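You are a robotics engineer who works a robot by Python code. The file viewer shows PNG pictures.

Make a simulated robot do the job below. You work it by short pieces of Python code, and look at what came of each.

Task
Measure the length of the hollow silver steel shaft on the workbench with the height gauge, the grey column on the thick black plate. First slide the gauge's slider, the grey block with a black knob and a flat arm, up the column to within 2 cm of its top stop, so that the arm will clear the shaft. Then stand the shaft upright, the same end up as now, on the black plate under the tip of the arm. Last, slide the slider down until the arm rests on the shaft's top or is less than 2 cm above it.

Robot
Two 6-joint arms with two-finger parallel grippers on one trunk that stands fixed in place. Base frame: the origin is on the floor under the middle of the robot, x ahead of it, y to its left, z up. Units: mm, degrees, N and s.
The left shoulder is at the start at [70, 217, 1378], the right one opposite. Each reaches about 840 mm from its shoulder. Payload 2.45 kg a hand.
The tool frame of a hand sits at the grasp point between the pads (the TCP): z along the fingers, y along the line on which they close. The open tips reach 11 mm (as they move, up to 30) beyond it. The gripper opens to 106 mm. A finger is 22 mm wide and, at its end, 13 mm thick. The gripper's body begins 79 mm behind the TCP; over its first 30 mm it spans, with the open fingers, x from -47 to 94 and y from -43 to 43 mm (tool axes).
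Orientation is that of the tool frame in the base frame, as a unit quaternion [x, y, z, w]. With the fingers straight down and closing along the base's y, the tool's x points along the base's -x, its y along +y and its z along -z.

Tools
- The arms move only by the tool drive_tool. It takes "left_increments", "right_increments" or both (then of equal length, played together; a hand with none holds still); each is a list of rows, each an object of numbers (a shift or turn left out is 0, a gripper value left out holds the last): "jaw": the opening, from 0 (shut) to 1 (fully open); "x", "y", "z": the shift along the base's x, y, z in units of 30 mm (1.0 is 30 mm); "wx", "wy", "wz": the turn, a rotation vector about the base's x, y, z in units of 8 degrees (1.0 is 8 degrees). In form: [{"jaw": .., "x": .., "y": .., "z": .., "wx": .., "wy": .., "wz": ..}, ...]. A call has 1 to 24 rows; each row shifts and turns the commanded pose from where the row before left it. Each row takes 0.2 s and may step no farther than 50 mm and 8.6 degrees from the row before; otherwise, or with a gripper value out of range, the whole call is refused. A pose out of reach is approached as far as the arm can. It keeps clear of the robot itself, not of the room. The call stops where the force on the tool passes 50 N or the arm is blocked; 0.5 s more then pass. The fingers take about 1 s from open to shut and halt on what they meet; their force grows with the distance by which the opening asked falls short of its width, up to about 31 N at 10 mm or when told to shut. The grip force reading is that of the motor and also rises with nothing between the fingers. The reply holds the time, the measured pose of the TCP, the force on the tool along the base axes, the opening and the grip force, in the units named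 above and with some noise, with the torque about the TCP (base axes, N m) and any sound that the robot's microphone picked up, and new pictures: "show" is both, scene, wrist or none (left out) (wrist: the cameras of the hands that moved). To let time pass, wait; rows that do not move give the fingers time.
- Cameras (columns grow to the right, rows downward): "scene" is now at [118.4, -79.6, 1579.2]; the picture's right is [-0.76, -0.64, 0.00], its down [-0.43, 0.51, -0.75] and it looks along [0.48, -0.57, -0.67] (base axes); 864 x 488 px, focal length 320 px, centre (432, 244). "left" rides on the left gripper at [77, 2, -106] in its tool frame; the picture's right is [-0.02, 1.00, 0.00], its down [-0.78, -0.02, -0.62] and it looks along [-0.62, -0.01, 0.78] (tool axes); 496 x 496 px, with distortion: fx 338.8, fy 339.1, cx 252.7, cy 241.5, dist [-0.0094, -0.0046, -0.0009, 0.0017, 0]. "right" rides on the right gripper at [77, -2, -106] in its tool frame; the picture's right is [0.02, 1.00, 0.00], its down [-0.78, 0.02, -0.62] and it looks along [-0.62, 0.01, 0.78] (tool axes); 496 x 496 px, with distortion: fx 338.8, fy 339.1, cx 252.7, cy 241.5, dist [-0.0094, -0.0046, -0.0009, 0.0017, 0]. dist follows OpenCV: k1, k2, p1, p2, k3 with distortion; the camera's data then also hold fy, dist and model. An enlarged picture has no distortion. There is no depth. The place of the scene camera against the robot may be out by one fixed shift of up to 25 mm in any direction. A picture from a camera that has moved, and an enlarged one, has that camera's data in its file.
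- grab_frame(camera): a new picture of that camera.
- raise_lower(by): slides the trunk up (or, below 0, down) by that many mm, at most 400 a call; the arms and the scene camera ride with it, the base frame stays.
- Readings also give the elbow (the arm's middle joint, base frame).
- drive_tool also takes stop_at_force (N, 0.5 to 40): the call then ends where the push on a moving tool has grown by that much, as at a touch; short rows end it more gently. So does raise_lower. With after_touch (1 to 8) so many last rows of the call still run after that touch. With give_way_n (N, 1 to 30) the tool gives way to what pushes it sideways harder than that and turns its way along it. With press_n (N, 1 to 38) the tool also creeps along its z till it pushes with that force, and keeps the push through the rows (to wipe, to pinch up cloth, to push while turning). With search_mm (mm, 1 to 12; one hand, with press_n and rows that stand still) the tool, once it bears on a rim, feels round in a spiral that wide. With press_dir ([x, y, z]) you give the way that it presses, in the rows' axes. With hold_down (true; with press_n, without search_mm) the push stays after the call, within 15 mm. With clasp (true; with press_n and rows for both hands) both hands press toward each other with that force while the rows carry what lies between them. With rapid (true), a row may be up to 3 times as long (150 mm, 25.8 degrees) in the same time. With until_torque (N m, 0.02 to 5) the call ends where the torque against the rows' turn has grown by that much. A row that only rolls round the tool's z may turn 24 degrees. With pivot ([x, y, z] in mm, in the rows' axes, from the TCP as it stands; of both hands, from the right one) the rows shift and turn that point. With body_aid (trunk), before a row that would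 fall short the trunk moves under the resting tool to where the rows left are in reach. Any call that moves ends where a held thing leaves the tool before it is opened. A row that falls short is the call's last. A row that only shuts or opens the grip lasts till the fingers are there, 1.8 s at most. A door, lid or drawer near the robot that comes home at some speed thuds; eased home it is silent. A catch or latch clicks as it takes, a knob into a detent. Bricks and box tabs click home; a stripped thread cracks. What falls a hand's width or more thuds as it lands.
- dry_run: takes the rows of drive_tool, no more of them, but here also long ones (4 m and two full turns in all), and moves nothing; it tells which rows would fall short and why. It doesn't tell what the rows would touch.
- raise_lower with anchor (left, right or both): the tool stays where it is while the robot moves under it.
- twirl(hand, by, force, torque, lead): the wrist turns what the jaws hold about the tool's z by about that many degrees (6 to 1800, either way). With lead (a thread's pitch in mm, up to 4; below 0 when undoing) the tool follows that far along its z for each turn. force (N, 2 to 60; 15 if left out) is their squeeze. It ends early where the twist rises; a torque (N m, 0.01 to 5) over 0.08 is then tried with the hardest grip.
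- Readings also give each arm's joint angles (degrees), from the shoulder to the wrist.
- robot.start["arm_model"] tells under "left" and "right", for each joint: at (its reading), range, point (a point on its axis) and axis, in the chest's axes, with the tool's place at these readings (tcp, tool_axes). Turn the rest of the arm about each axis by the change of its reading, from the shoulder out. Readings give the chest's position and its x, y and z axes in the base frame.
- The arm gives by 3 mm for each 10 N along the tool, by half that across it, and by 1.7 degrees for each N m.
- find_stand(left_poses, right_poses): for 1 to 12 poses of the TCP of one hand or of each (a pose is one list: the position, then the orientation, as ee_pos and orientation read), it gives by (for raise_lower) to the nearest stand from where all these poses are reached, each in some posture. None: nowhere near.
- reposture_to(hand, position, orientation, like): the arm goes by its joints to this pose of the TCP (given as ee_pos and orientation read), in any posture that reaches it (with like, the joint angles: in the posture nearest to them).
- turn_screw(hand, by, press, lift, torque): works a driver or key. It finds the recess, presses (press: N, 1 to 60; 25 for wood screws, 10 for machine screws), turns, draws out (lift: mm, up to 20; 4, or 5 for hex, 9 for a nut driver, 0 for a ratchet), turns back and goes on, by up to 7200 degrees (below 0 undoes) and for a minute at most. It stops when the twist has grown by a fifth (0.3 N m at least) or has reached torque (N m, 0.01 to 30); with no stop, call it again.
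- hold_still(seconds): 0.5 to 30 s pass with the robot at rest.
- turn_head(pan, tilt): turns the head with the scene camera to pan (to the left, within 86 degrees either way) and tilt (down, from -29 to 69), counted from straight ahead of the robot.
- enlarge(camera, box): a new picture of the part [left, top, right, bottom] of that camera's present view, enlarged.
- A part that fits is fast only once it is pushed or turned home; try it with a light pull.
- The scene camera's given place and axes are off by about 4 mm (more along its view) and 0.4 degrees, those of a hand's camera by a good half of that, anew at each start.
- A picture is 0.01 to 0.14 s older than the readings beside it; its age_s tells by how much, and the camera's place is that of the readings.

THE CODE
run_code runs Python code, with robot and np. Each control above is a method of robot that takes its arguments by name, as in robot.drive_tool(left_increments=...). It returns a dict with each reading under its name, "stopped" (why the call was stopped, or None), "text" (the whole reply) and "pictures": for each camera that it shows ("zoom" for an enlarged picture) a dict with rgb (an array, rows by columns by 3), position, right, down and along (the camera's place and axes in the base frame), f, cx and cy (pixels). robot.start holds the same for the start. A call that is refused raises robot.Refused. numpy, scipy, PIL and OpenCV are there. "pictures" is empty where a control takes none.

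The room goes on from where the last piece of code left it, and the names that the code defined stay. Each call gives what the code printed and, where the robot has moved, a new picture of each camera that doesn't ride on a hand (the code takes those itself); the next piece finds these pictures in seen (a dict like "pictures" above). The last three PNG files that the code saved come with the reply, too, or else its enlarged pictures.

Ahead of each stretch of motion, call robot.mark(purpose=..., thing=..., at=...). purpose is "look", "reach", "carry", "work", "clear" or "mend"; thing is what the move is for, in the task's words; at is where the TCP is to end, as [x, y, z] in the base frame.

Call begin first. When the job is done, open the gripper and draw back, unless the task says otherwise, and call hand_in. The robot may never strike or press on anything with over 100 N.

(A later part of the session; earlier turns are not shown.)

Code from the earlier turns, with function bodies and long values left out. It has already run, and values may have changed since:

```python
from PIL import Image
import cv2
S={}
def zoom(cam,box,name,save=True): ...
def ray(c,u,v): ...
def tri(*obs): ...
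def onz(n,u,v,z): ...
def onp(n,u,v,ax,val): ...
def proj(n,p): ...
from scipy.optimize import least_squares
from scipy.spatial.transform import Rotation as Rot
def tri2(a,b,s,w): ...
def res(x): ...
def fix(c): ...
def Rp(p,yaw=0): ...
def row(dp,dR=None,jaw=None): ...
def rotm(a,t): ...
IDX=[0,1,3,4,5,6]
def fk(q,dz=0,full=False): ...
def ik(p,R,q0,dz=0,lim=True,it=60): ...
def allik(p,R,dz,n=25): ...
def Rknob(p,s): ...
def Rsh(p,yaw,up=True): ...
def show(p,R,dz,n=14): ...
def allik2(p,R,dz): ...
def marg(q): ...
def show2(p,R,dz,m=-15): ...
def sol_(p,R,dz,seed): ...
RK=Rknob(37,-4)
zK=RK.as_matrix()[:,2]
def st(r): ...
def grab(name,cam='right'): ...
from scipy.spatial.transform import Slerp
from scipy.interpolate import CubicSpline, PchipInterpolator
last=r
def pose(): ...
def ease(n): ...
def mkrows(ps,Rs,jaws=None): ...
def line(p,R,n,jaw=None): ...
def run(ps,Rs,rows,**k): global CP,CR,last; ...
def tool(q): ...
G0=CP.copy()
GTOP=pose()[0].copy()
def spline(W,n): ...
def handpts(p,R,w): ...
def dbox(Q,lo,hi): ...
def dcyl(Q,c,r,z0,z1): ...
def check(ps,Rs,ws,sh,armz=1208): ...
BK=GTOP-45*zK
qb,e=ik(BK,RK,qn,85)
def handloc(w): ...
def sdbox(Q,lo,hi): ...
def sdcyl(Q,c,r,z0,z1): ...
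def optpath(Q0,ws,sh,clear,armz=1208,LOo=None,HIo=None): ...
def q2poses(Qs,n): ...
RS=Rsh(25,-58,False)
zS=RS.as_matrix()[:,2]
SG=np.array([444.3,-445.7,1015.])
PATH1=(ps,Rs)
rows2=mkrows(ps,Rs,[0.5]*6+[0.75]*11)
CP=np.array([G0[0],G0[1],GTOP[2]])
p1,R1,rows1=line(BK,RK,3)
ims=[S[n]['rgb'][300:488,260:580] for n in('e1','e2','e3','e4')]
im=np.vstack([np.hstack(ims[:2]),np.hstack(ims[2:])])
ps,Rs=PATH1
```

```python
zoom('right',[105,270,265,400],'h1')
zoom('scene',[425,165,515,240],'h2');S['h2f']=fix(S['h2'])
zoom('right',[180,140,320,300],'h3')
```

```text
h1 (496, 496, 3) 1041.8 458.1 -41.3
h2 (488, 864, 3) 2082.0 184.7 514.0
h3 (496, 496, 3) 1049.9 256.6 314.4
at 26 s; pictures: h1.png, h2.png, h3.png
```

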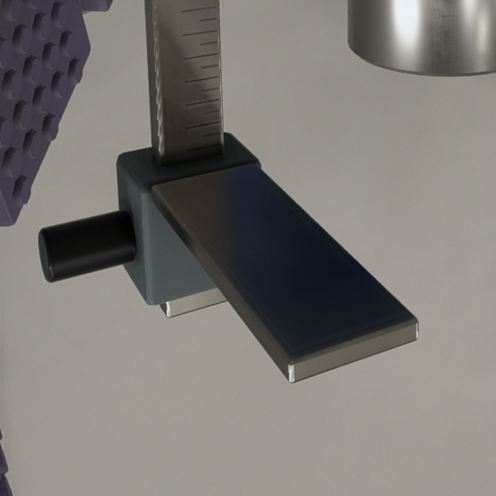

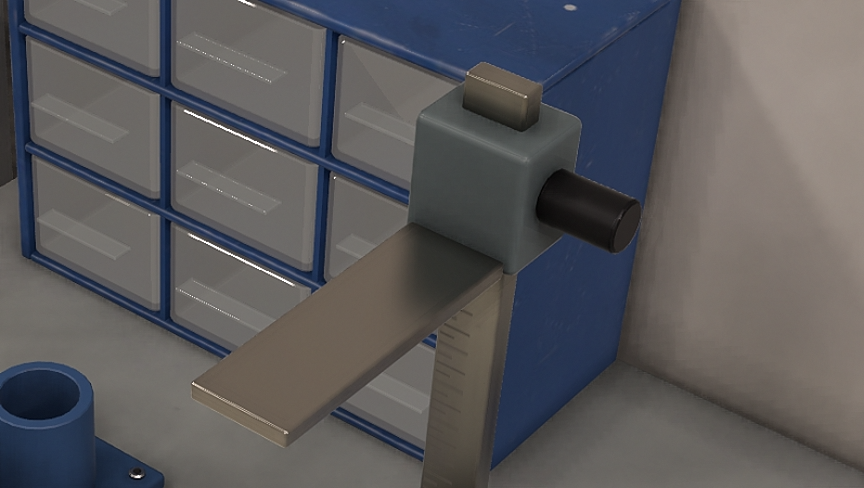

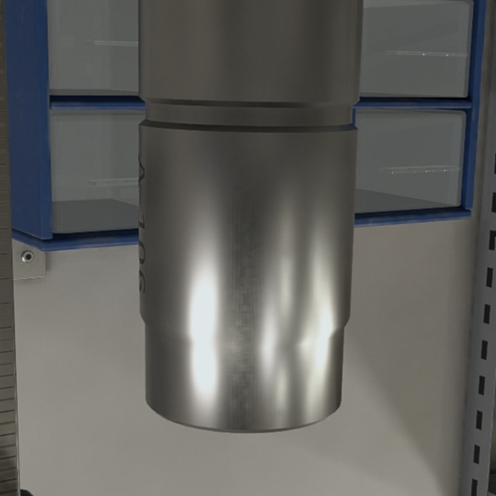

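```python
A=tri(('h1',291,381),('h2f',287,431));B=tri(('h1',418,338),('h2f',192,384));print('tip top',A,B)
print('tip bottom',tri(('h1',290,363),('h2f',287,447)),tri(('h1',417,320),('h2f',192,398)))
print('root bottom -x',tri(('h1',152,185),('h2f',501,277)))
print('knob end',tri(('h1',45,255),('h2f',627,227)),tri(('h1',45,255),('h2f',627,227),('r6',250,132)),tri(('h1',45,255),('r6',250,132)))
print('shaft top',tri(('h3',244,400),('f1f',303,153)),tri(('h3',244,400),('a3',388,340)))
p,R=pose();Rm=R.as_matrix()
st_=tri(('h3',244,400),('a3',388,340),('f1f',303,153))[0];print(st_)
for v,ul,ur in ((20,139,362),(200,140,355)):
    o,d=ray(S['h3'],(ul+ur)/2,v);t=((st_-o)[:2]@d[:2])/(d[:2]@d[:2]);c=o+t*d
    print(c.round(1),tool(c),'dia',(ur-ul)/1049.9*((c-o)@S['h3']['along']))
# finger centre line
for uv in ((146,175),(353,178)):
    o,d=ray(S['r7'],*uv);o=Rm.T@(o-p);d=Rm.T@d;print('tip',(o+d*(11-o[0])/d[0]).round(1))
print('base',onz('f1f',306,390,880), 'plate corners',onz('f1f',441,388,918),onz('f1f',181,201,918),onz('f1f',685,115,918))
```

```text
tip top (array([ 441. , -526.1, 1221.3]), [0.7, 0.7]) (array([ 483.8, -525.5, 1220.8]), [0.3, 0.3])
tip bottom (array([ 440.5, -525.6, 1214.7]), [0.5, 0.5]) (array([ 483.6, -525.6, 1214.5]), [0.4, 0.4])
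root bottom -x (array([ 440.1, -660.8, 1214.1]), [1.1, 1.1])
knob end (array([ 401.1, -680.8, 1243.7]), [1.0, 1.0]) (array([ 401.6, -679.8, 1243.3]), [1.6, 1.0, 1.5]) (array([ 401.3, -679.1, 1242.8]), [1.4, 1.4])
shaft top (array([ 440.1, -441.5, 1091.7]), [0.5, 0.5]) (array([ 440.2, -443.6, 1092.1]), [0.5, 0.5])
[ 440.4 -442.7 1091.7]
[ 440.2 -442.8 1018.4] [-0.8 -2.2 80.1] dia 41.19789952841383
[ 440.2 -442.8 1051.7] [-31.   -2.3  66.1] dia 41.30282346438448
tip [ 11.  -45.3  20.5]
tip [11.  40.4 21. ]
base [ 442.2 -441.3  880. ] plate corners [ 370.6 -472.5  918. ] [ 569.8 -472.8  918. ] [ 370.2 -731.2  918. ]
at 26 s; pictures: none, as the robot has not moved
```

```python
GS=CP+Rm@np.array([0,0,65.5]);print(GS)
robot.mark(purpose='reach',thing="the hollow silver steel shaft",at=GS.round().tolist())
ps,Rs,rows=line(GS,RS,6)
rows[3]['jaw']=0.62
rows.append({'jaw':0.0})
run(ps,Rs,rows)
grab('r8');z=zoom('scene',[390,260,510,360],'g2')
```

```text
[ 434.81663381 -430.84737643 1023.35304383]
t 28.9 stopped None p [434.5, -430.1, 1024.4] q [0.409, 0.737, -0.263, 0.469] F [1.0, 0.0, 1.9] T [-0.01, 0.03, -0.01] w 39.6 g 30.7 J [-17.2, 10.5, 0.0, 101.9, -54.6, -60.9, 81.9] chest [2.6, 0.7, 1462.3]
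  > right joints allow a turn about the tool's z of: [90.0, -250.0]
g2 (488, 864, 3) 1561.5 344.2 -78.1
at 29 s; pictures: scene, r8.png, g2.png
```

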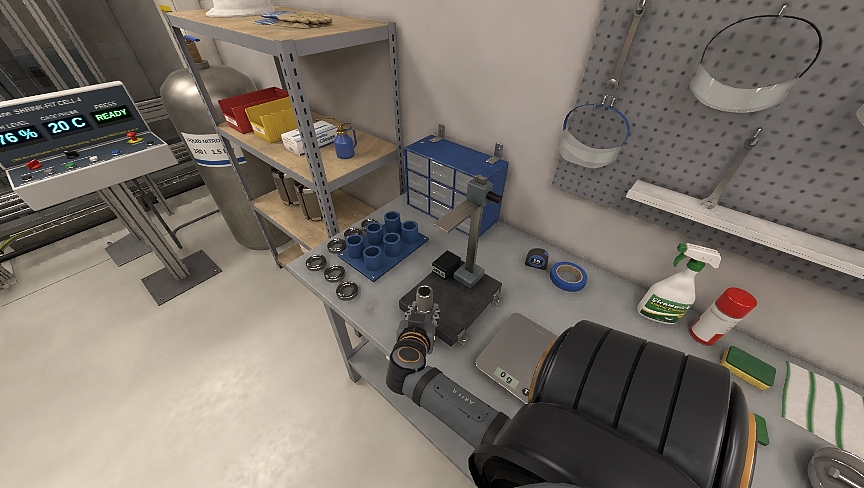

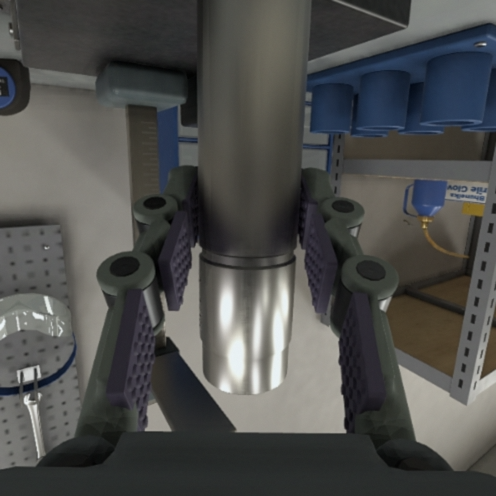

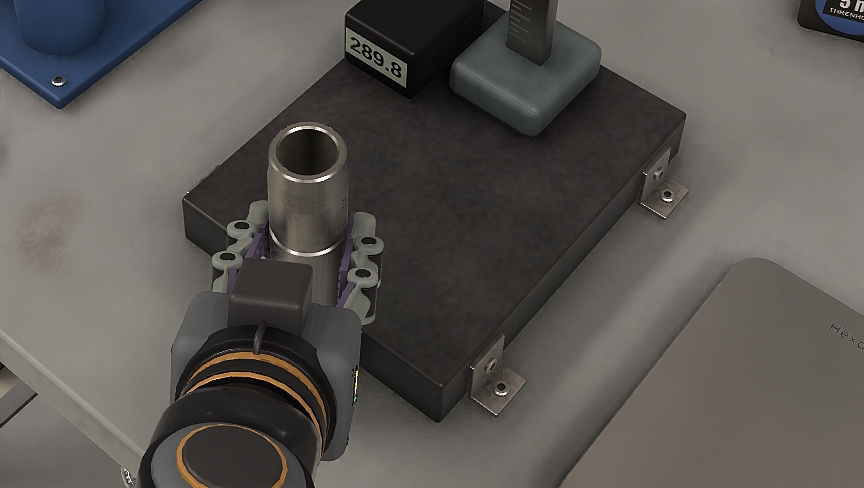

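```python
PL=GS+[22.5,-100.5,39]
robot.mark(purpose='carry',thing="the shaft, onto the black plate under the arm's tip",at=PL.round().tolist())
run(*line(GS+[0,3,64],RS,5))
grab('r9');z=zoom('scene',[390,260,510,360],'g3')
```

```text
t 31.3 stopped None p [434.5, -428.5, 1086.9] q [0.409, 0.739, -0.261, 0.468] F [-0.4, 0.6, -9.8] T [0.1, 0.08, -0.04] w 39.6 g 31.2 J [-18.5, 13.3, 0.0, 114.5, -47.8, -69.0, 72.9] chest [2.6, -1.3, 1462.3]
  > right joints allow a turn about the tool's z of: [100.0, -240.0]
g3 (488, 864, 3) 1561.5 344.2 -78.1
at 31 s; pictures: scene, r9.png, g3.png
```

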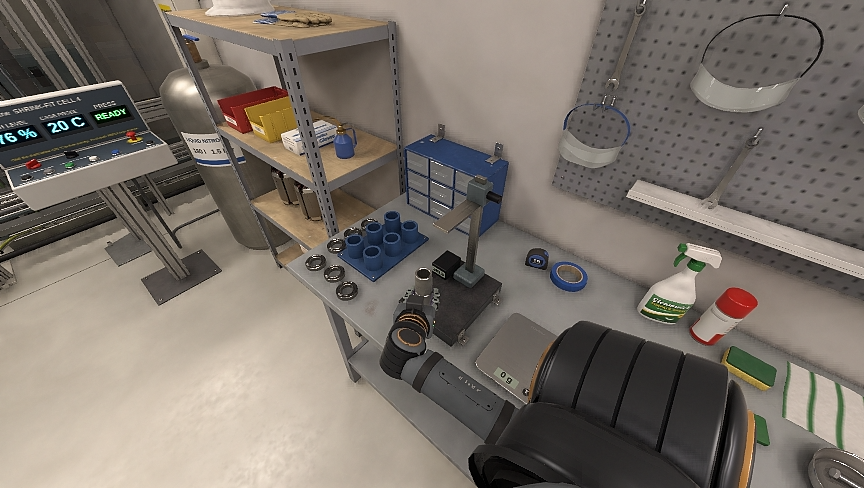

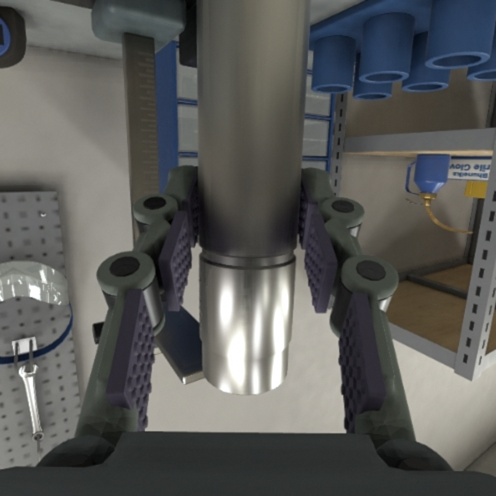

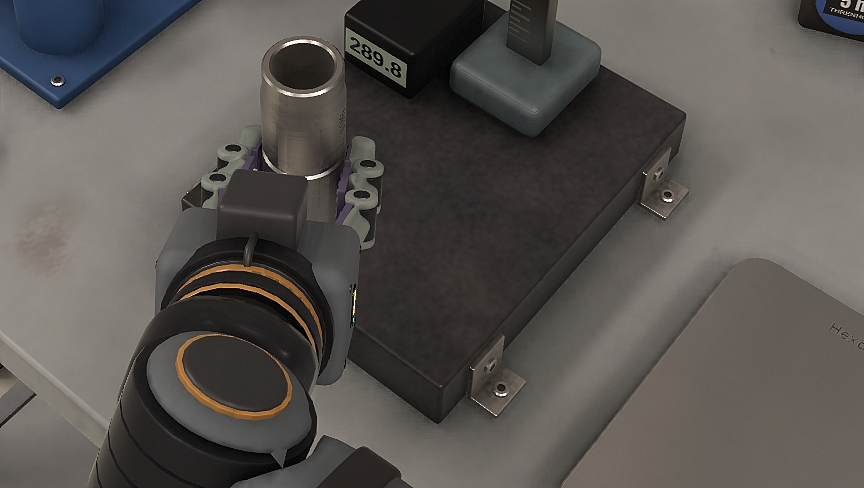

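```python
ps=spline([CP,(CP+PL)/2*[1,1,0]+[0,0,CP[2]+1],PL+[-1.5,7,21],PL+[0,0,12]],9);ps[0]=CP
Rs=[RS]*len(ps);print(np.array(ps).round())
run(ps,Rs,mkrows(ps,Rs))
grab('r10');z=zoom('scene',[400,180,520,340],'g4');S['g4f']=fix(S['g4'])
```

```text
[[ 435. -428. 1087.]
 [ 436. -433. 1087.]
 [ 439. -445. 1087.]
 [ 442. -460. 1087.]
 [ 445. -476. 1088.]
 [ 449. -492. 1090.]
 [ 452. -508. 1090.]
 [ 455. -522. 1085.]
 [ 457. -529. 1078.]
 [ 457. -531. 1074.]]
t 34.3 stopped None p [456.3, -532.8, 1074.8] q [0.409, 0.739, -0.261, 0.468] F [0.3, 0.7, -7.9] T [0.09, 0.1, 0.01] w 39.6 g 30.7 J [-15.7, 35.3, 0.0, 102.9, -30.8, -65.9, 84.0] chest [4.3, -2.2, 1462.5]
  > right joints allow a turn about the tool's z of: [80.0, -250.0]
g4 (488, 864, 3) 975.9 346.6 195.2
at 34 s; pictures: scene, r10.png, g4.png
```

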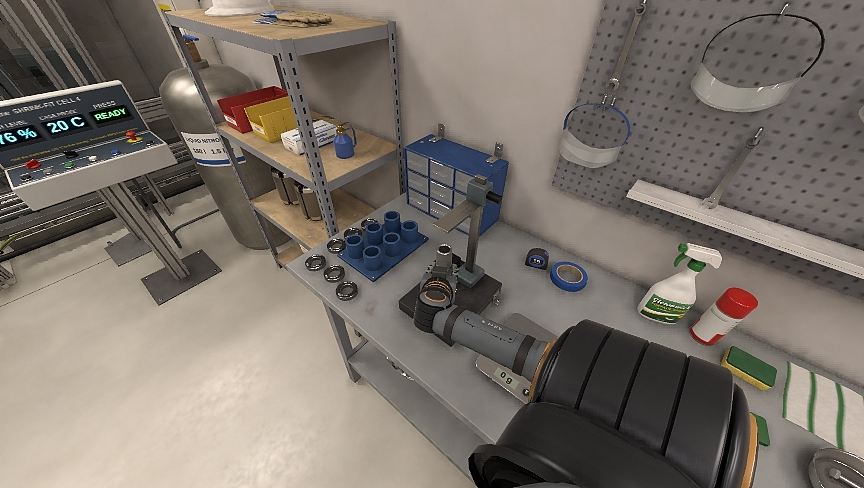

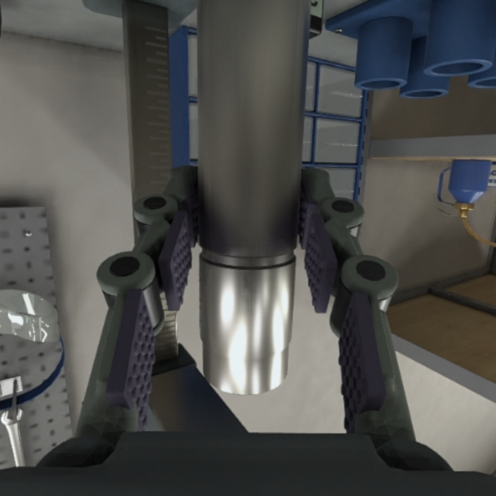

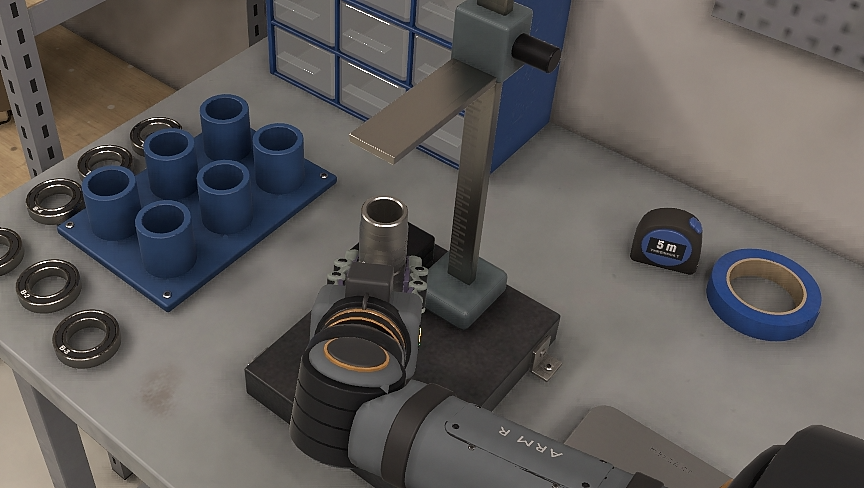

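```python
print('shaft',onz('g4f',384,210,1142),'tip',onz('g4f',393,157,1221),onz('g4f',350,135,1221))
ps=[CP+[0,0,-3*i] for i in range(8)];Rs=[RS]*8
run(ps,Rs,mkrows(ps,Rs),stop_at_force=7)
```

```text
shaft [ 463.1 -544.9 1142. ] tip [ 442.4 -525.5 1221. ] [ 483.4 -525.1 1221. ]
t 36.1 stopped stopped in row 7 (right hand): the force on the tool changed by as much as was asked; the commanded pose now lies on the row's line, as far along as the tool got p [455.9, -530.9, 1063.5] q [0.409, 0.738, -0.262, 0.468] F [-0.7, -0.3, -4.9] T [0.02, 0.02, 0.0] w 39.6 g 30.6 J [-15.3, 33.4, 0.0, 101.2, -32.9, -64.3, 84.3] chest [4.5, -2.1, 1462.5]
  > right joints allow a turn about the tool's z of: [80.0, -250.0]
  > stopped in row 7 (right hand): the force on the tool changed by as much as was asked; the commanded pose now lies on the row's line, as far along as the tool got
at 36 s; pictures: scene
```

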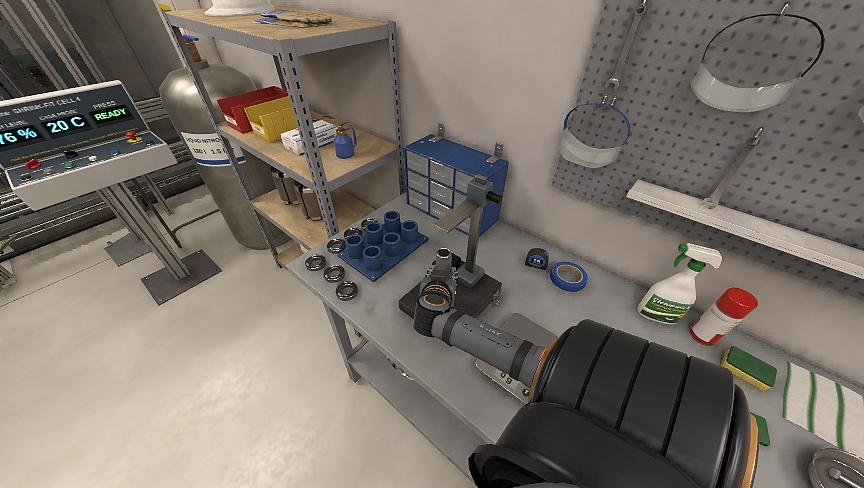

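```python
PLC=np.array([PL[0],PL[1],CP[2]]);CP=PLC.copy();CR=RS
_hp=handpts
def handpts(p,R,w):
    L=_hp(np.zeros(3),Rot.identity(),w)
    ex=[[x,y,z] for x in(-60,-78) for y in(-20,20) for z in(-95,-120,-145)]
    return p+R.apply(np.vstack([L,ex]))
def obst(Q,sh,armz):
    return [sdbox(Q,[440,-662,armz],[492,-523,armz+12]),sdbox(Q,[436,-700,armz],[494,-660,armz+60]),sdbox(Q,[446,-688,919],[481,-673,1290]),sdcyl(Q,np.array(sh[:2]),22,sh[2]-208,sh[2])]
def check(ps,Rs,ws,sh,armz=1209,q=None):
    q=np.array(last['right_joint angles'])[IDX] if q is None else q
    for p,R,w in zip(ps,Rs,ws):
        Q=handpts(p,R,w);q,e=ik(p,R,q,85)
        print(p.round(),'arm %.0f blk %.0f col %.0f shaft %.0f'%tuple(d.min() for d in obst(Q,sh,armz)),'minz %.0f'%Q[:,2].min(),q.round(),round(e,3))
def optpath(Q0,ws,sh,clear,armz=1209):
    N=len(Q0);HL=[handloc(w) for w in ws]
    LOo=np.array([-55,0,20,-150,-110,-160.]);HIo=np.array([160,75,135,150,45,160.])
    cache={}
    def knot(i,q):
        key=(i,q.tobytes())
        if key not in cache:
            p,R=fk(q,85);Q=p+HL[i]@R.T
            c=[np.linalg.norm(np.maximum(0,clear[i]-d)) for d in obst(Q,sh,armz)]
            cache[key]=(np.r_[p,R[:,2]*150,R[:,0]*80],np.r_[c,8*np.maximum(0,LOo-q),8*np.maximum(0,q-HIo)])
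        return cache[key]
    def f(x):
        Qs=np.vstack([Q0[0],x.reshape(-1,6),Q0[-1]]);K=[knot(i,Qs[i].copy()) for i in range(N)]
        X=np.array([k[0] for k in K]);C=np.array([k[1] for k in K[1:-1]])
        return np.r_[0.5*np.diff(X,axis=0).ravel(),2.5*np.diff(X,2,axis=0).ravel(),3*np.diff(Qs,2,axis=0).ravel(),3*C.ravel()]
    s=least_squares(f,np.array(Q0[1:-1]).ravel(),max_nfev=80)
    return np.vstack([Q0[0],s.x.reshape(-1,6),Q0[-1]])
SHP=[464,-545,1131]
BS=PLC-60*zS
qa,e=ik(BS,RS,np.array(last['right_joint angles'])[IDX],85)
G2=np.array([G0[0]-4,G0[1]-0.5,GTOP[2]]);BK2=G2-48*zK
qb2,e=ik(BK2,RK,qb,85);print(qa.round(),qb2.round(),BS,BK2)
Wq=np.array([qa,[-13,27,124,-36,-85,55],[-3,38,128,-25,-102,35],[5,55,117,-3,-110,15],qb2])
Q0=CubicSpline(np.linspace(0,1,5),Wq)(np.linspace(0,1,13))
Qs=optpath(Q0,np.linspace(72,50,13),SHP,[20,24]+[30]*8+[24,18,12])
ps,Rs=q2poses(Qs,16);ps[0]=BS;Rs[0]=RS;ps[-1]=BK2;Rs[-1]=RK
check(ps,Rs,np.linspace(72,50,17),SHP)
PATH2=(ps,Rs);rows2=mkrows(ps,Rs,[0.7]*3+[0.48]*13)
print(max(np.linalg.norm([r_['wx'],r_['wy'],r_['wz']])*8 for r_ in rows2),max(np.linalg.norm([r_['x'],r_['y'],r_['z']])*30 for r_ in rows2))
p1,R1,rows1=line(BS,RS,4)
print(robot.dry_run(right_increments=rows1+rows2)['text'])
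```

```text
[-21.  31. 113. -36. -71.  82.] [   9.   65.  101.   12. -110.   -5.] [ 428.50043646 -485.23182083 1088.8570957 ] [ 421.24125747 -629.71343196 1277.51675354]
[ 429. -485. 1089.] arm 92 blk 173 col 140 shaft 28 minz 1018 [-21.  31. 113. -36. -71.  82.] 0.0
[ 428. -485. 1100.] arm 92 blk 166 col 141 shaft 29 minz 1029 [-21.  32. 115. -34. -73.  81.] 0.0
[ 425. -483. 1127.] arm 80 blk 151 col 143 shaft 31 minz 1056 [-21.  36. 119. -30. -79.  78.] 0.0
[ 423. -481. 1159.] arm 54 blk 138 col 146 shaft 39 minz 1086 [-20.  41. 124. -25. -86.  74.] 0.0
[ 422. -481. 1189.] arm 32 blk 132 col 147 shaft 48 minz 1115 [-18.  46. 127. -20. -93.  71.] 0.0
[ 423. -481. 1217.] arm 26 blk 131 col 146 shaft 66 minz 1143 [-15.  51. 130. -15. -99.  68.] 0.0
[ 425. -484. 1242.] arm 29 blk 127 col 142 shaft 83 minz 1168 [ -12.   56.  131.   -9. -103.   64.] 0.0
[ 427. -490. 1265.] arm 29 blk 121 col 136 shaft 98 minz 1192 [  -9.   60.  131.   -4. -107.   59.] 0.0
[ 430. -499. 1282.] arm 29 blk 116 col 127 shaft 109 minz 1212 [  -6.   64.  130.    1. -109.   54.] 0.0
[ 433. -512. 1295.] arm 28 blk 108 col 116 shaft 116 minz 1230 [  -3.   67.  128.    5. -110.   48.] 0.0
[ 434. -528. 1301.] arm 30 blk 98 col 102 shaft 120 minz 1244 [  -1.   69.  125.    9. -110.   41.] 0.0
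[ 435. -546. 1303.] arm 30 blk 84 col 86 shaft 120 minz 1251 [   1.   70.  121.   11. -110.   33.] 0.0
[ 433. -566. 1300.] arm 26 blk 67 col 66 shaft 117 minz 1247 [   2.   70.  117.   13. -110.   25.] 0.0
[ 431. -587. 1294.] arm 23 blk 46 col 45 shaft 115 minz 1241 [   4.   69.  112.   13. -110.   15.] 0.0
[ 426. -609. 1286.] arm 16 blk 25 col 22 shaft 116 minz 1235 [   6.   67.  107.   13. -110.    5.] 0.0
[ 423. -624. 1280.] arm 10 blk 14 col 13 shaft 116 minz 1230 [   8.   66.  103.   12. -110.   -2.] 0.0
[ 421. -630. 1278.] arm 10 blk 10 col 13 shaft 116 minz 1228 [   9.   65.  101.   12. -110.   -5.] 0.0
8.279356765794995 31.369026314484447
every row is in reach
at 36 s; pictures: scene
```

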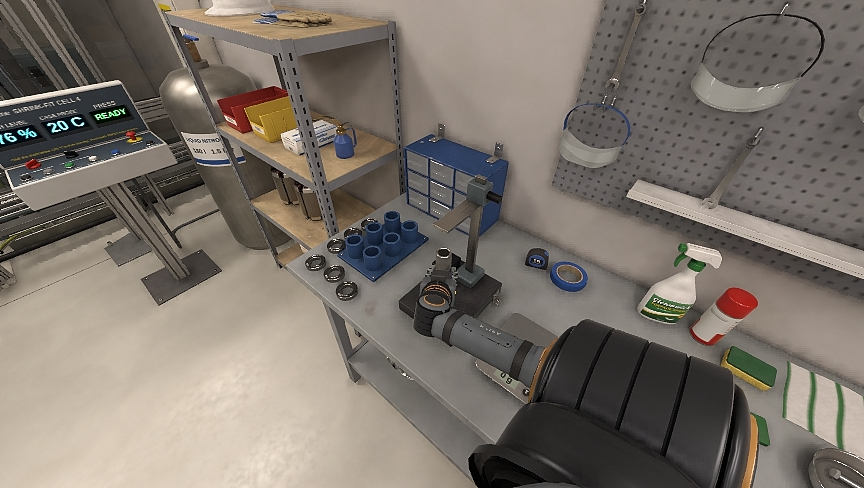

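```python
robot.mark(purpose='clear',thing="the shaft",at=BS.round().tolist())
p1,R1,rows1=line(BS,RS,4)
run(p1,R1,[{'jaw':0.7}]+rows1)
grab('r11');z=zoom('scene',[400,180,520,340],'g5');S['g5f']=fix(S['g5'])
```

```text
t 39.3 stopped None p [428.3, -485.6, 1087.7] q [0.409, 0.738, -0.263, 0.468] F [-1.1, -0.7, -0.5] T [0.01, -0.03, 0.04] w 74.0 g 0.0 J [-21.1, 30.5, 0.0, 113.0, -35.5, -71.3, 81.8] chest [1.4, -1.4, 1463.1]
  > right joints allow a turn about the tool's z of: [90.0, -250.0]
g5 (488, 864, 3) 975.9 346.6 195.2
at 39 s; pictures: scene, r11.png, g5.png
```

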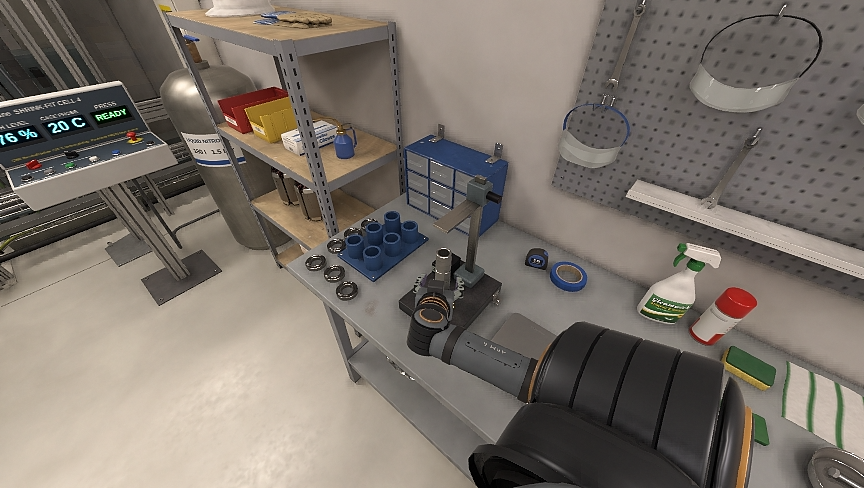

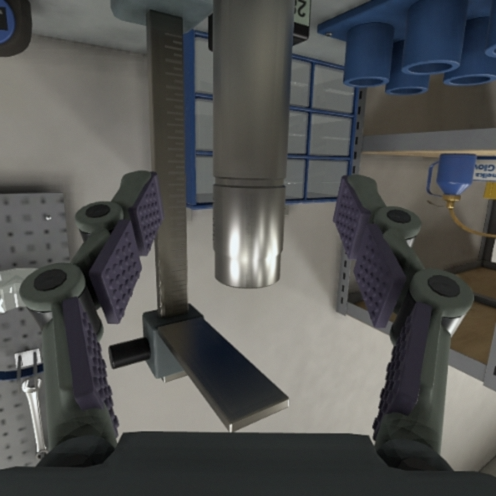

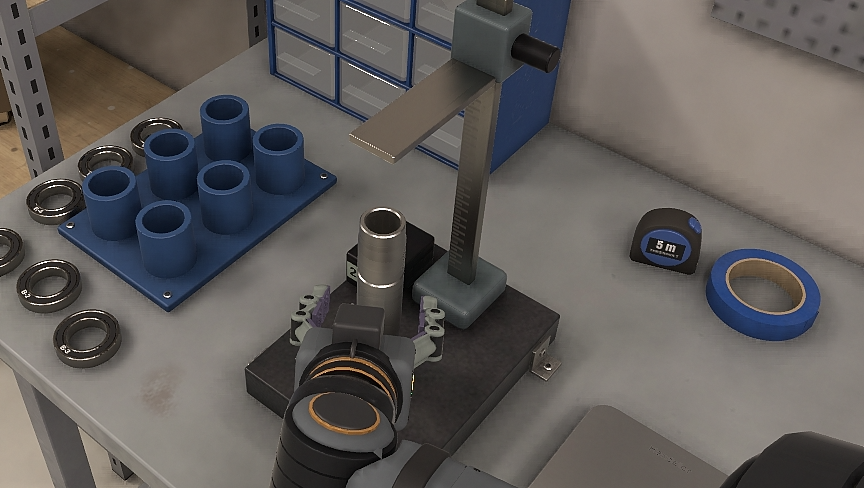

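```python
print('shaft top',tri(('r11',248,277),('g5f',382,222)))
print('tip',tri(('r11',232,431),('g5f',393,157)),tri(('r11',289,406),('g5f',350,135)))
print('knob',tri(('r11',111,356),('g5f',553,60)))
sp=tri(('r11',248,277),('g5f',382,222))[0]
assert abs(sp[0]-463)<8 and abs(sp[1]+544)<8
robot.mark(purpose='reach',thing="the gauge's slider (black knob)",at=G2.round().tolist())
ps,Rs=PATH2
run(ps,Rs,rows2)
grab('r12');z=zoom('right',[150,60,350,260],'d2')
```

```text
shaft top (array([ 461.8, -540.9, 1131.8]), [0.1, 0.1])
tip (array([ 442.9, -525.4, 1220.5]), [0.6, 0.6]) (array([ 484.9, -525. , 1220. ]), [1.2, 1.2])
knob (array([ 402.8, -681.9, 1243.2]), [0.6, 0.6])
t 43.2 stopped None p [420.4, -631.1, 1275.2] q [0.014, 0.894, -0.446, -0.032] F [0.0, 0.7, 0.5] T [-0.02, 0.0, 0.0] w 51.2 g 0.0 J [8.5, 65.7, 0.0, 101.2, 12.5, -110.0, -4.6] chest [2.8, -1.5, 1461.5]
  > right joints allow a turn about the tool's z of: [170.0, -160.0]
d2 (496, 496, 3) 837.6 255.4 449.9
at 43 s; pictures: scene, r12.png, d2.png
```

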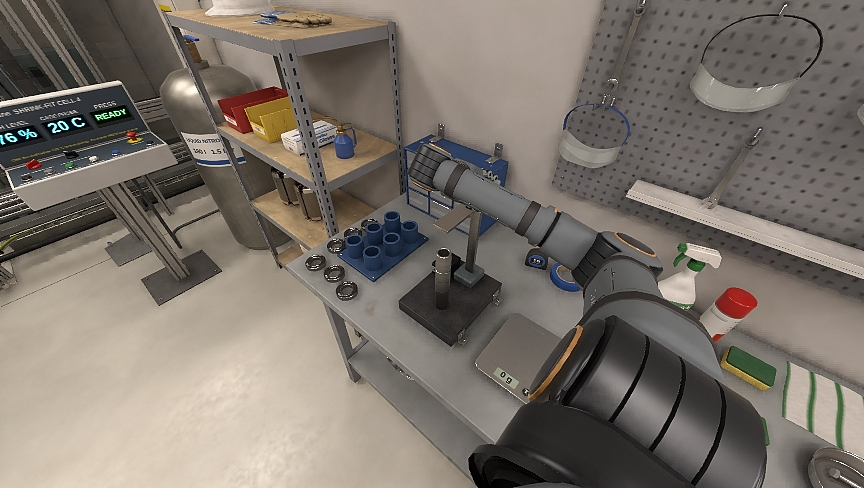

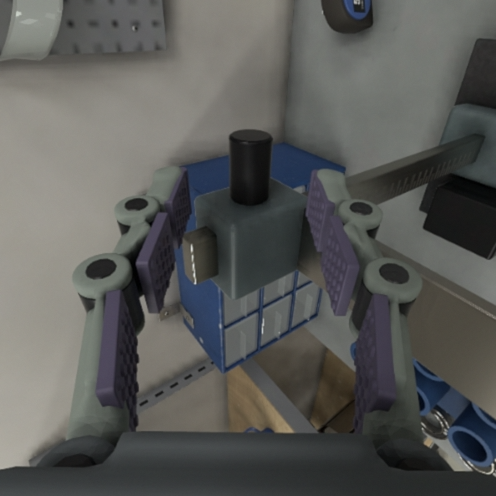

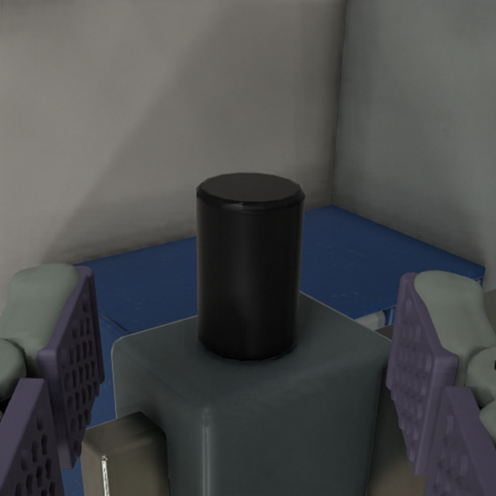

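```python
G2=CP+45.5*zK
ps,Rs,rows=line(G2,RK,5);rows.append({'jaw':0.0})
run(ps,Rs,rows)
assert 19<last['right_width']<24 and np.linalg.norm(last['right_force'])<8
robot.mark(purpose='work',thing="the gauge's slider, down onto the shaft's top",at=(G2+[0,0,-83]).round().tolist())
run(*line(G2+[0,0,-68],RK,8),stop_at_force=16)
grab('r13');z=zoom('scene',[410,210,510,320],'i1')
```

```text
t 46.1 stopped None p [419.4, -667.7, 1249.9] q [0.014, 0.895, -0.444, -0.032] F [1.3, 1.6, -2.7] T [0.03, -0.04, -0.14] w 21.6 g 31.3 J [4.3, 68.7, 0.0, 95.4, 15.8, -101.7, -1.9] chest [3.4, -1.4, 1462.6]
  > right joints allow a turn about the tool's z of: [170.0, -170.0]
t 49.4 stopped None p [419.2, -667.3, 1183.3] q [0.015, 0.895, -0.445, -0.032] F [2.7, -2.3, 2.2] T [0.07, -0.07, -0.07] w 21.6 g 30.8 J [3.1, 59.0, 0.0, 90.8, 5.9, -96.6, -2.4] chest [2.7, -1.4, 1462.5]
  > right joints allow a turn about the tool's z of: [170.0, -170.0]
i1 (488, 864, 3) 1419.5 307.8 150.8
at 49 s; pictures: scene, r13.png, i1.png
```

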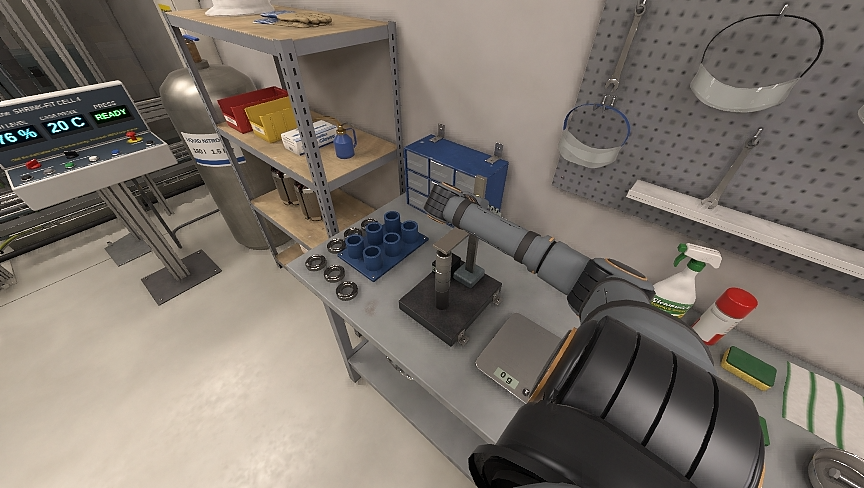

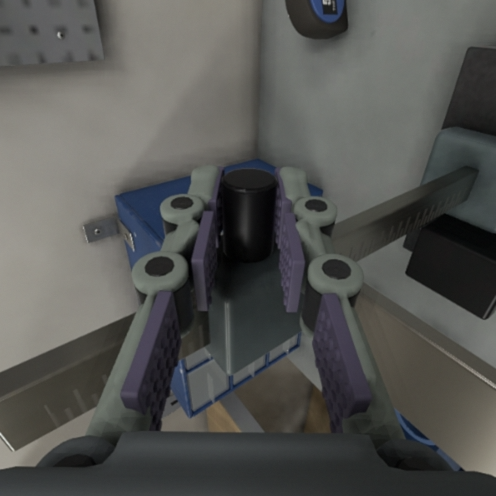

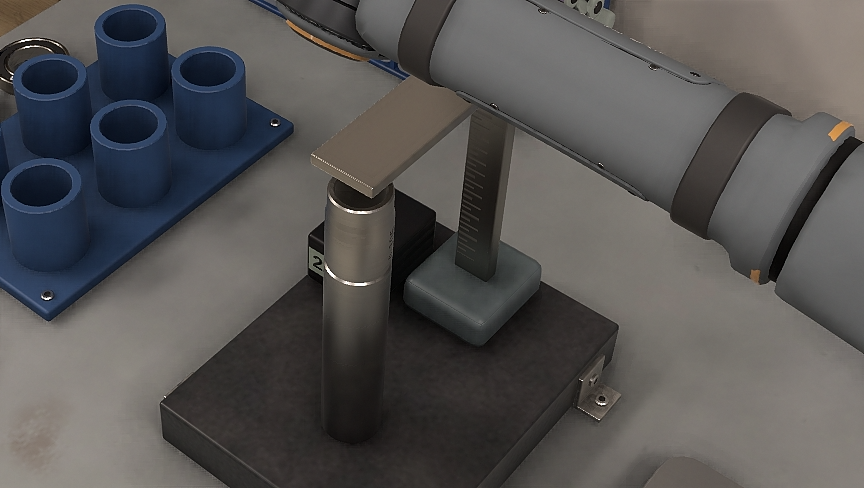

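```python
ps=[CP+[0,0,-1.5*i] for i in range(14)];Rs=[RK]*14
run(ps,Rs,mkrows(ps,Rs),stop_at_force=4.5)
grab('r14');z=zoom('scene',[410,210,510,320],'i2');z=zoom('scene',[425,230,475,285],'i3')
```

```text
t 52.7 stopped stopped in row 13 (right hand): the force on the tool changed by as much as was asked; the commanded pose now lies on the row's line, as far along as the tool got p [418.9, -667.7, 1168.7] q [0.016, 0.894, -0.447, -0.031] F [2.2, -0.9, 1.2] T [-0.08, -0.16, 0.07] w 21.6 g 31.1 J [3.0, 56.8, 0.0, 89.4, 3.4, -95.2, -2.4] chest [2.8, -1.5, 1462.4]
  > right joints allow a turn about the tool's z of: [170.0, -170.0]
  > stopped in row 13 (right hand): the force on the tool changed by as much as was asked; the commanded pose now lies on the row's line, as far along as the tool got
i2 (488, 864, 3) 1419.5 307.8 150.8
i3 (488, 864, 3) 2839.1 272.3 124.2
at 53 s; pictures: scene, r14.png, i2.png, i3.png
```

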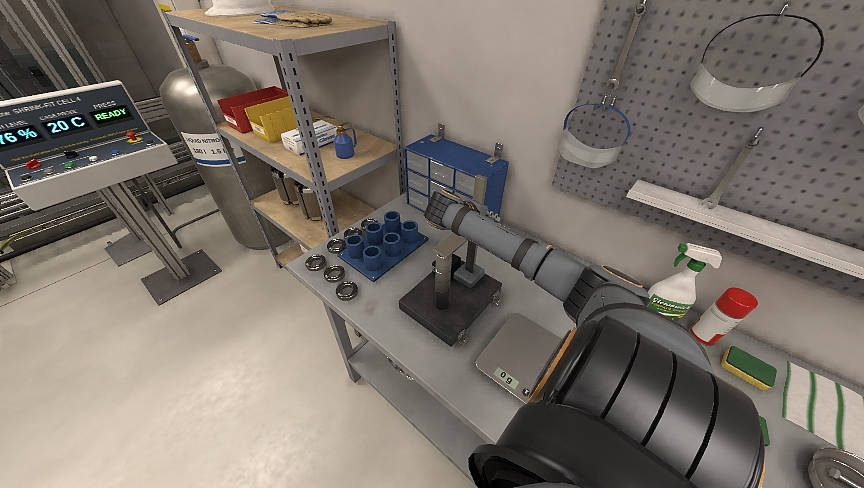

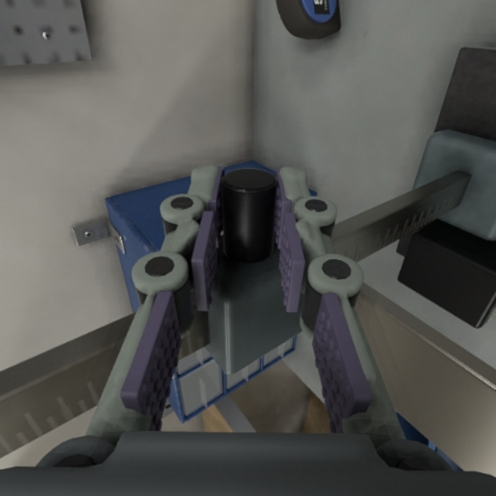

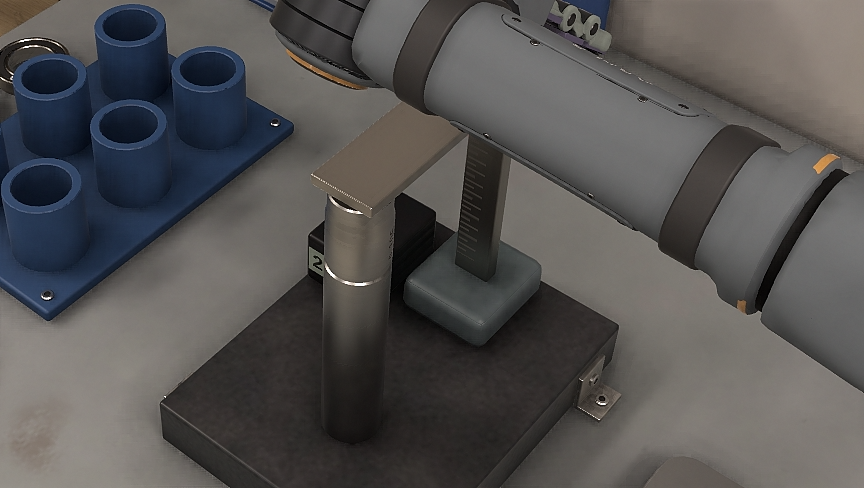

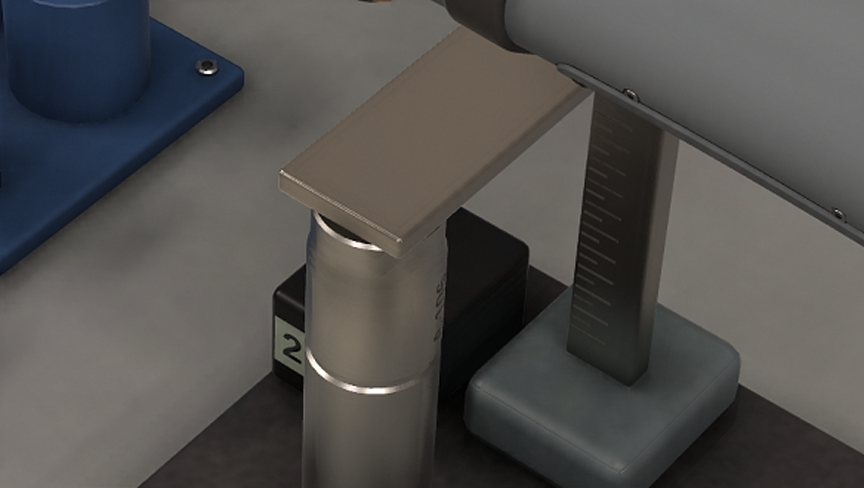

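```python
CP=np.array([G2[0],G2[1],CP[2]]);CR=RK
RE=Rot.from_euler('z',12,degrees=True)*Rknob(33,-4)
END=CP+[-12,135,85]
ps=spline([CP,CP-25*zK,CP-50*zK,END],8);ps[0]=CP
sl=Slerp([0,1],Rot.concatenate([RK,RE]));Rs=[sl(t) for t in np.clip((np.linspace(0,1,9)-0.3)/0.7,0,1)]
rows=mkrows(ps,Rs,[0.48]*4+[1.0]*4)
check(ps,Rs,[50]*5+[70,90,106,106],[462,-542,1131],armz=1130)
d=robot.dry_run(right_increments=rows)['text'];print(d)
if d.startswith('every'):
    robot.mark(purpose='clear',thing="the gauge's slider",at=END.round().tolist())
    run(ps,Rs,[{'jaw':0.48}]+rows)
    grab('r15');z=zoom('scene',[400,160,520,330],'j1')
```

```text
[ 418. -666. 1169.] arm 7 blk 4 col 12 shaft 45 minz 1119 [  3.  56.  89.   3. -95.  -3.] 0.0
[ 419. -659. 1174.] arm 7 blk 4 col 12 shaft 45 minz 1124 [  3.  56.  91.   3. -97.  -3.] 0.0
[ 420. -641. 1188.] arm 7 blk 4 col 12 shaft 45 minz 1138 [   4.   56.   94.    3. -101.   -3.] 0.0
[ 422. -620. 1203.] arm 13 blk 15 col 12 shaft 45 minz 1153 [   3.   56.   99.    3. -104.   -3.] 0.0
[ 420. -598. 1217.] arm 27 blk 37 col 30 shaft 51 minz 1167 [   2.   58.  105.    3. -107.   -3.] 0.0
[ 417. -576. 1230.] arm 32 blk 65 col 47 shaft 47 minz 1172 [   0.   59.  111.    4. -110.   -2.] 0.0
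[ 412. -553. 1242.] arm 38 blk 93 col 65 shaft 48 minz 1176 [  -1.   59.  116.    4. -113.   -2.] 0.0
[ 408. -537. 1250.] arm 42 blk 112 col 77 shaft 53 minz 1178 [  -2.   60.  120.    4. -115.   -1.] 0.0
[ 406. -531. 1254.] arm 46 blk 120 col 85 shaft 58 minz 1181 [  -4.   63.  123.    6. -114.    0.] 0.0
every row is in reach
t 56.0 stopped None p [405.3, -530.4, 1253.9] q [-0.073, 0.875, -0.478, 0.018] F [1.3, -0.6, -0.8] T [0.03, -0.03, 0.0] w 105.9 g 0.1 J [-4.4, 63.2, 0.0, 122.7, 6.2, -114.2, 0.7] chest [1.3, -1.6, 1463.1]
  > right joints allow a turn about the tool's z of: [170.0, -170.0]
j1 (488, 864, 3) 918.5 351.6 241.1
at 56 s; pictures: scene, r15.png, j1.png
```

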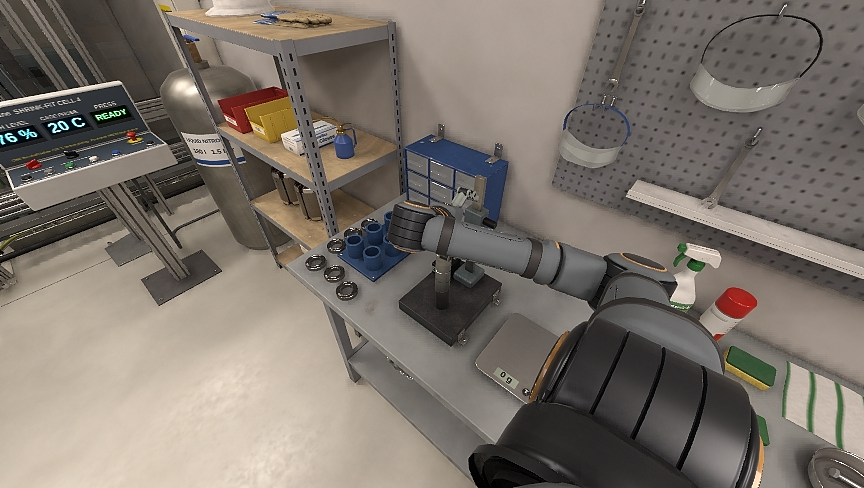

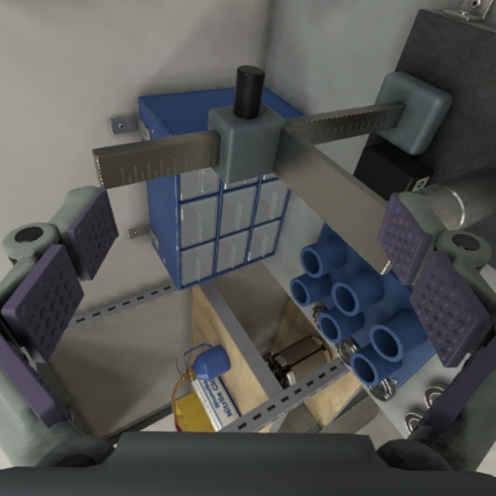

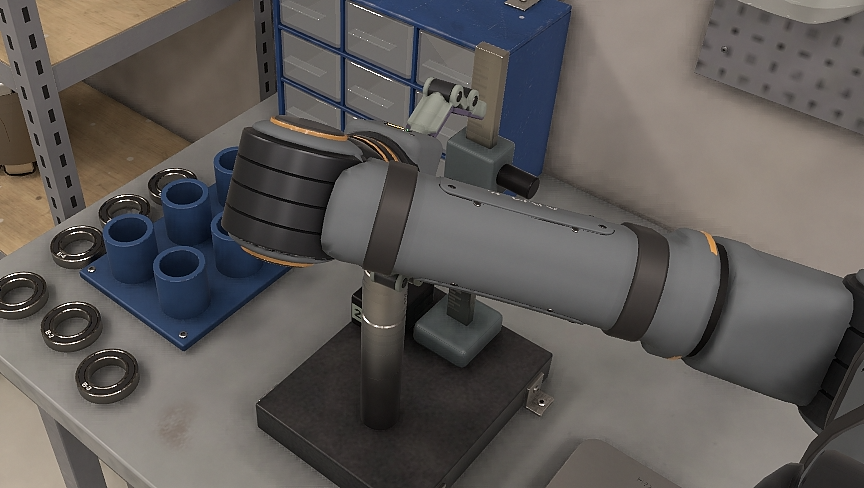

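```python
S['j1f']=fix(S['j1'])
print('knob now',tri(('r15',250,71),('j1f',533,188)),onp('j1f',533,188,1,-681), 'at top was 1243.3')
z=zoom('right',[385,150,465,230],'k1',save=False)
Image.fromarray(np.rot90(z['rgb'],1)).resize((744,744),Image.LANCZOS).save('k1.png')
z=zoom('scene',[425,240,475,315],'k2')
l=robot.grab_frame(camera='left')['pictures']['left'];S['l1']=l;print(proj('l1',[520,-655,940]))
```

```text
knob now (array([ 408.3, -692.8, 1153.9]), [0.4, 0.4]) [ 402.9 -681.  1164.1] at top was 1243.3
k1 (496, 496, 3) 2090.0 -815.6 565.3
k2 (488, 864, 3) 2082.0 314.9 26.0
[-206.3  163.4]
at 56 s; pictures: k1.png, k2.png
```

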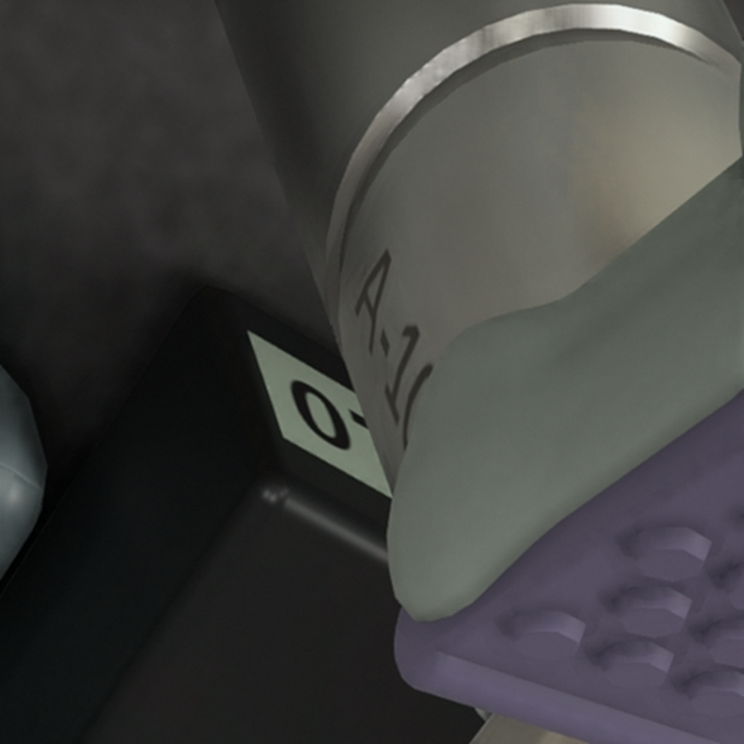

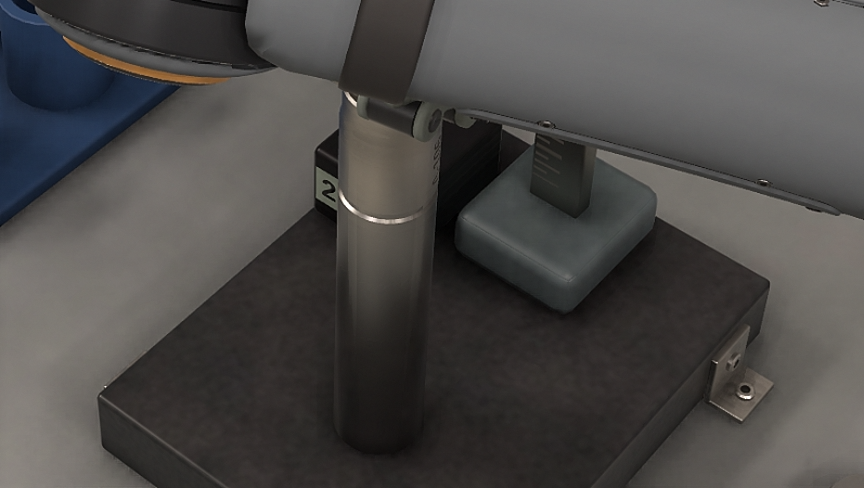

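Request:
hand_in()

```text
Handed in.
```

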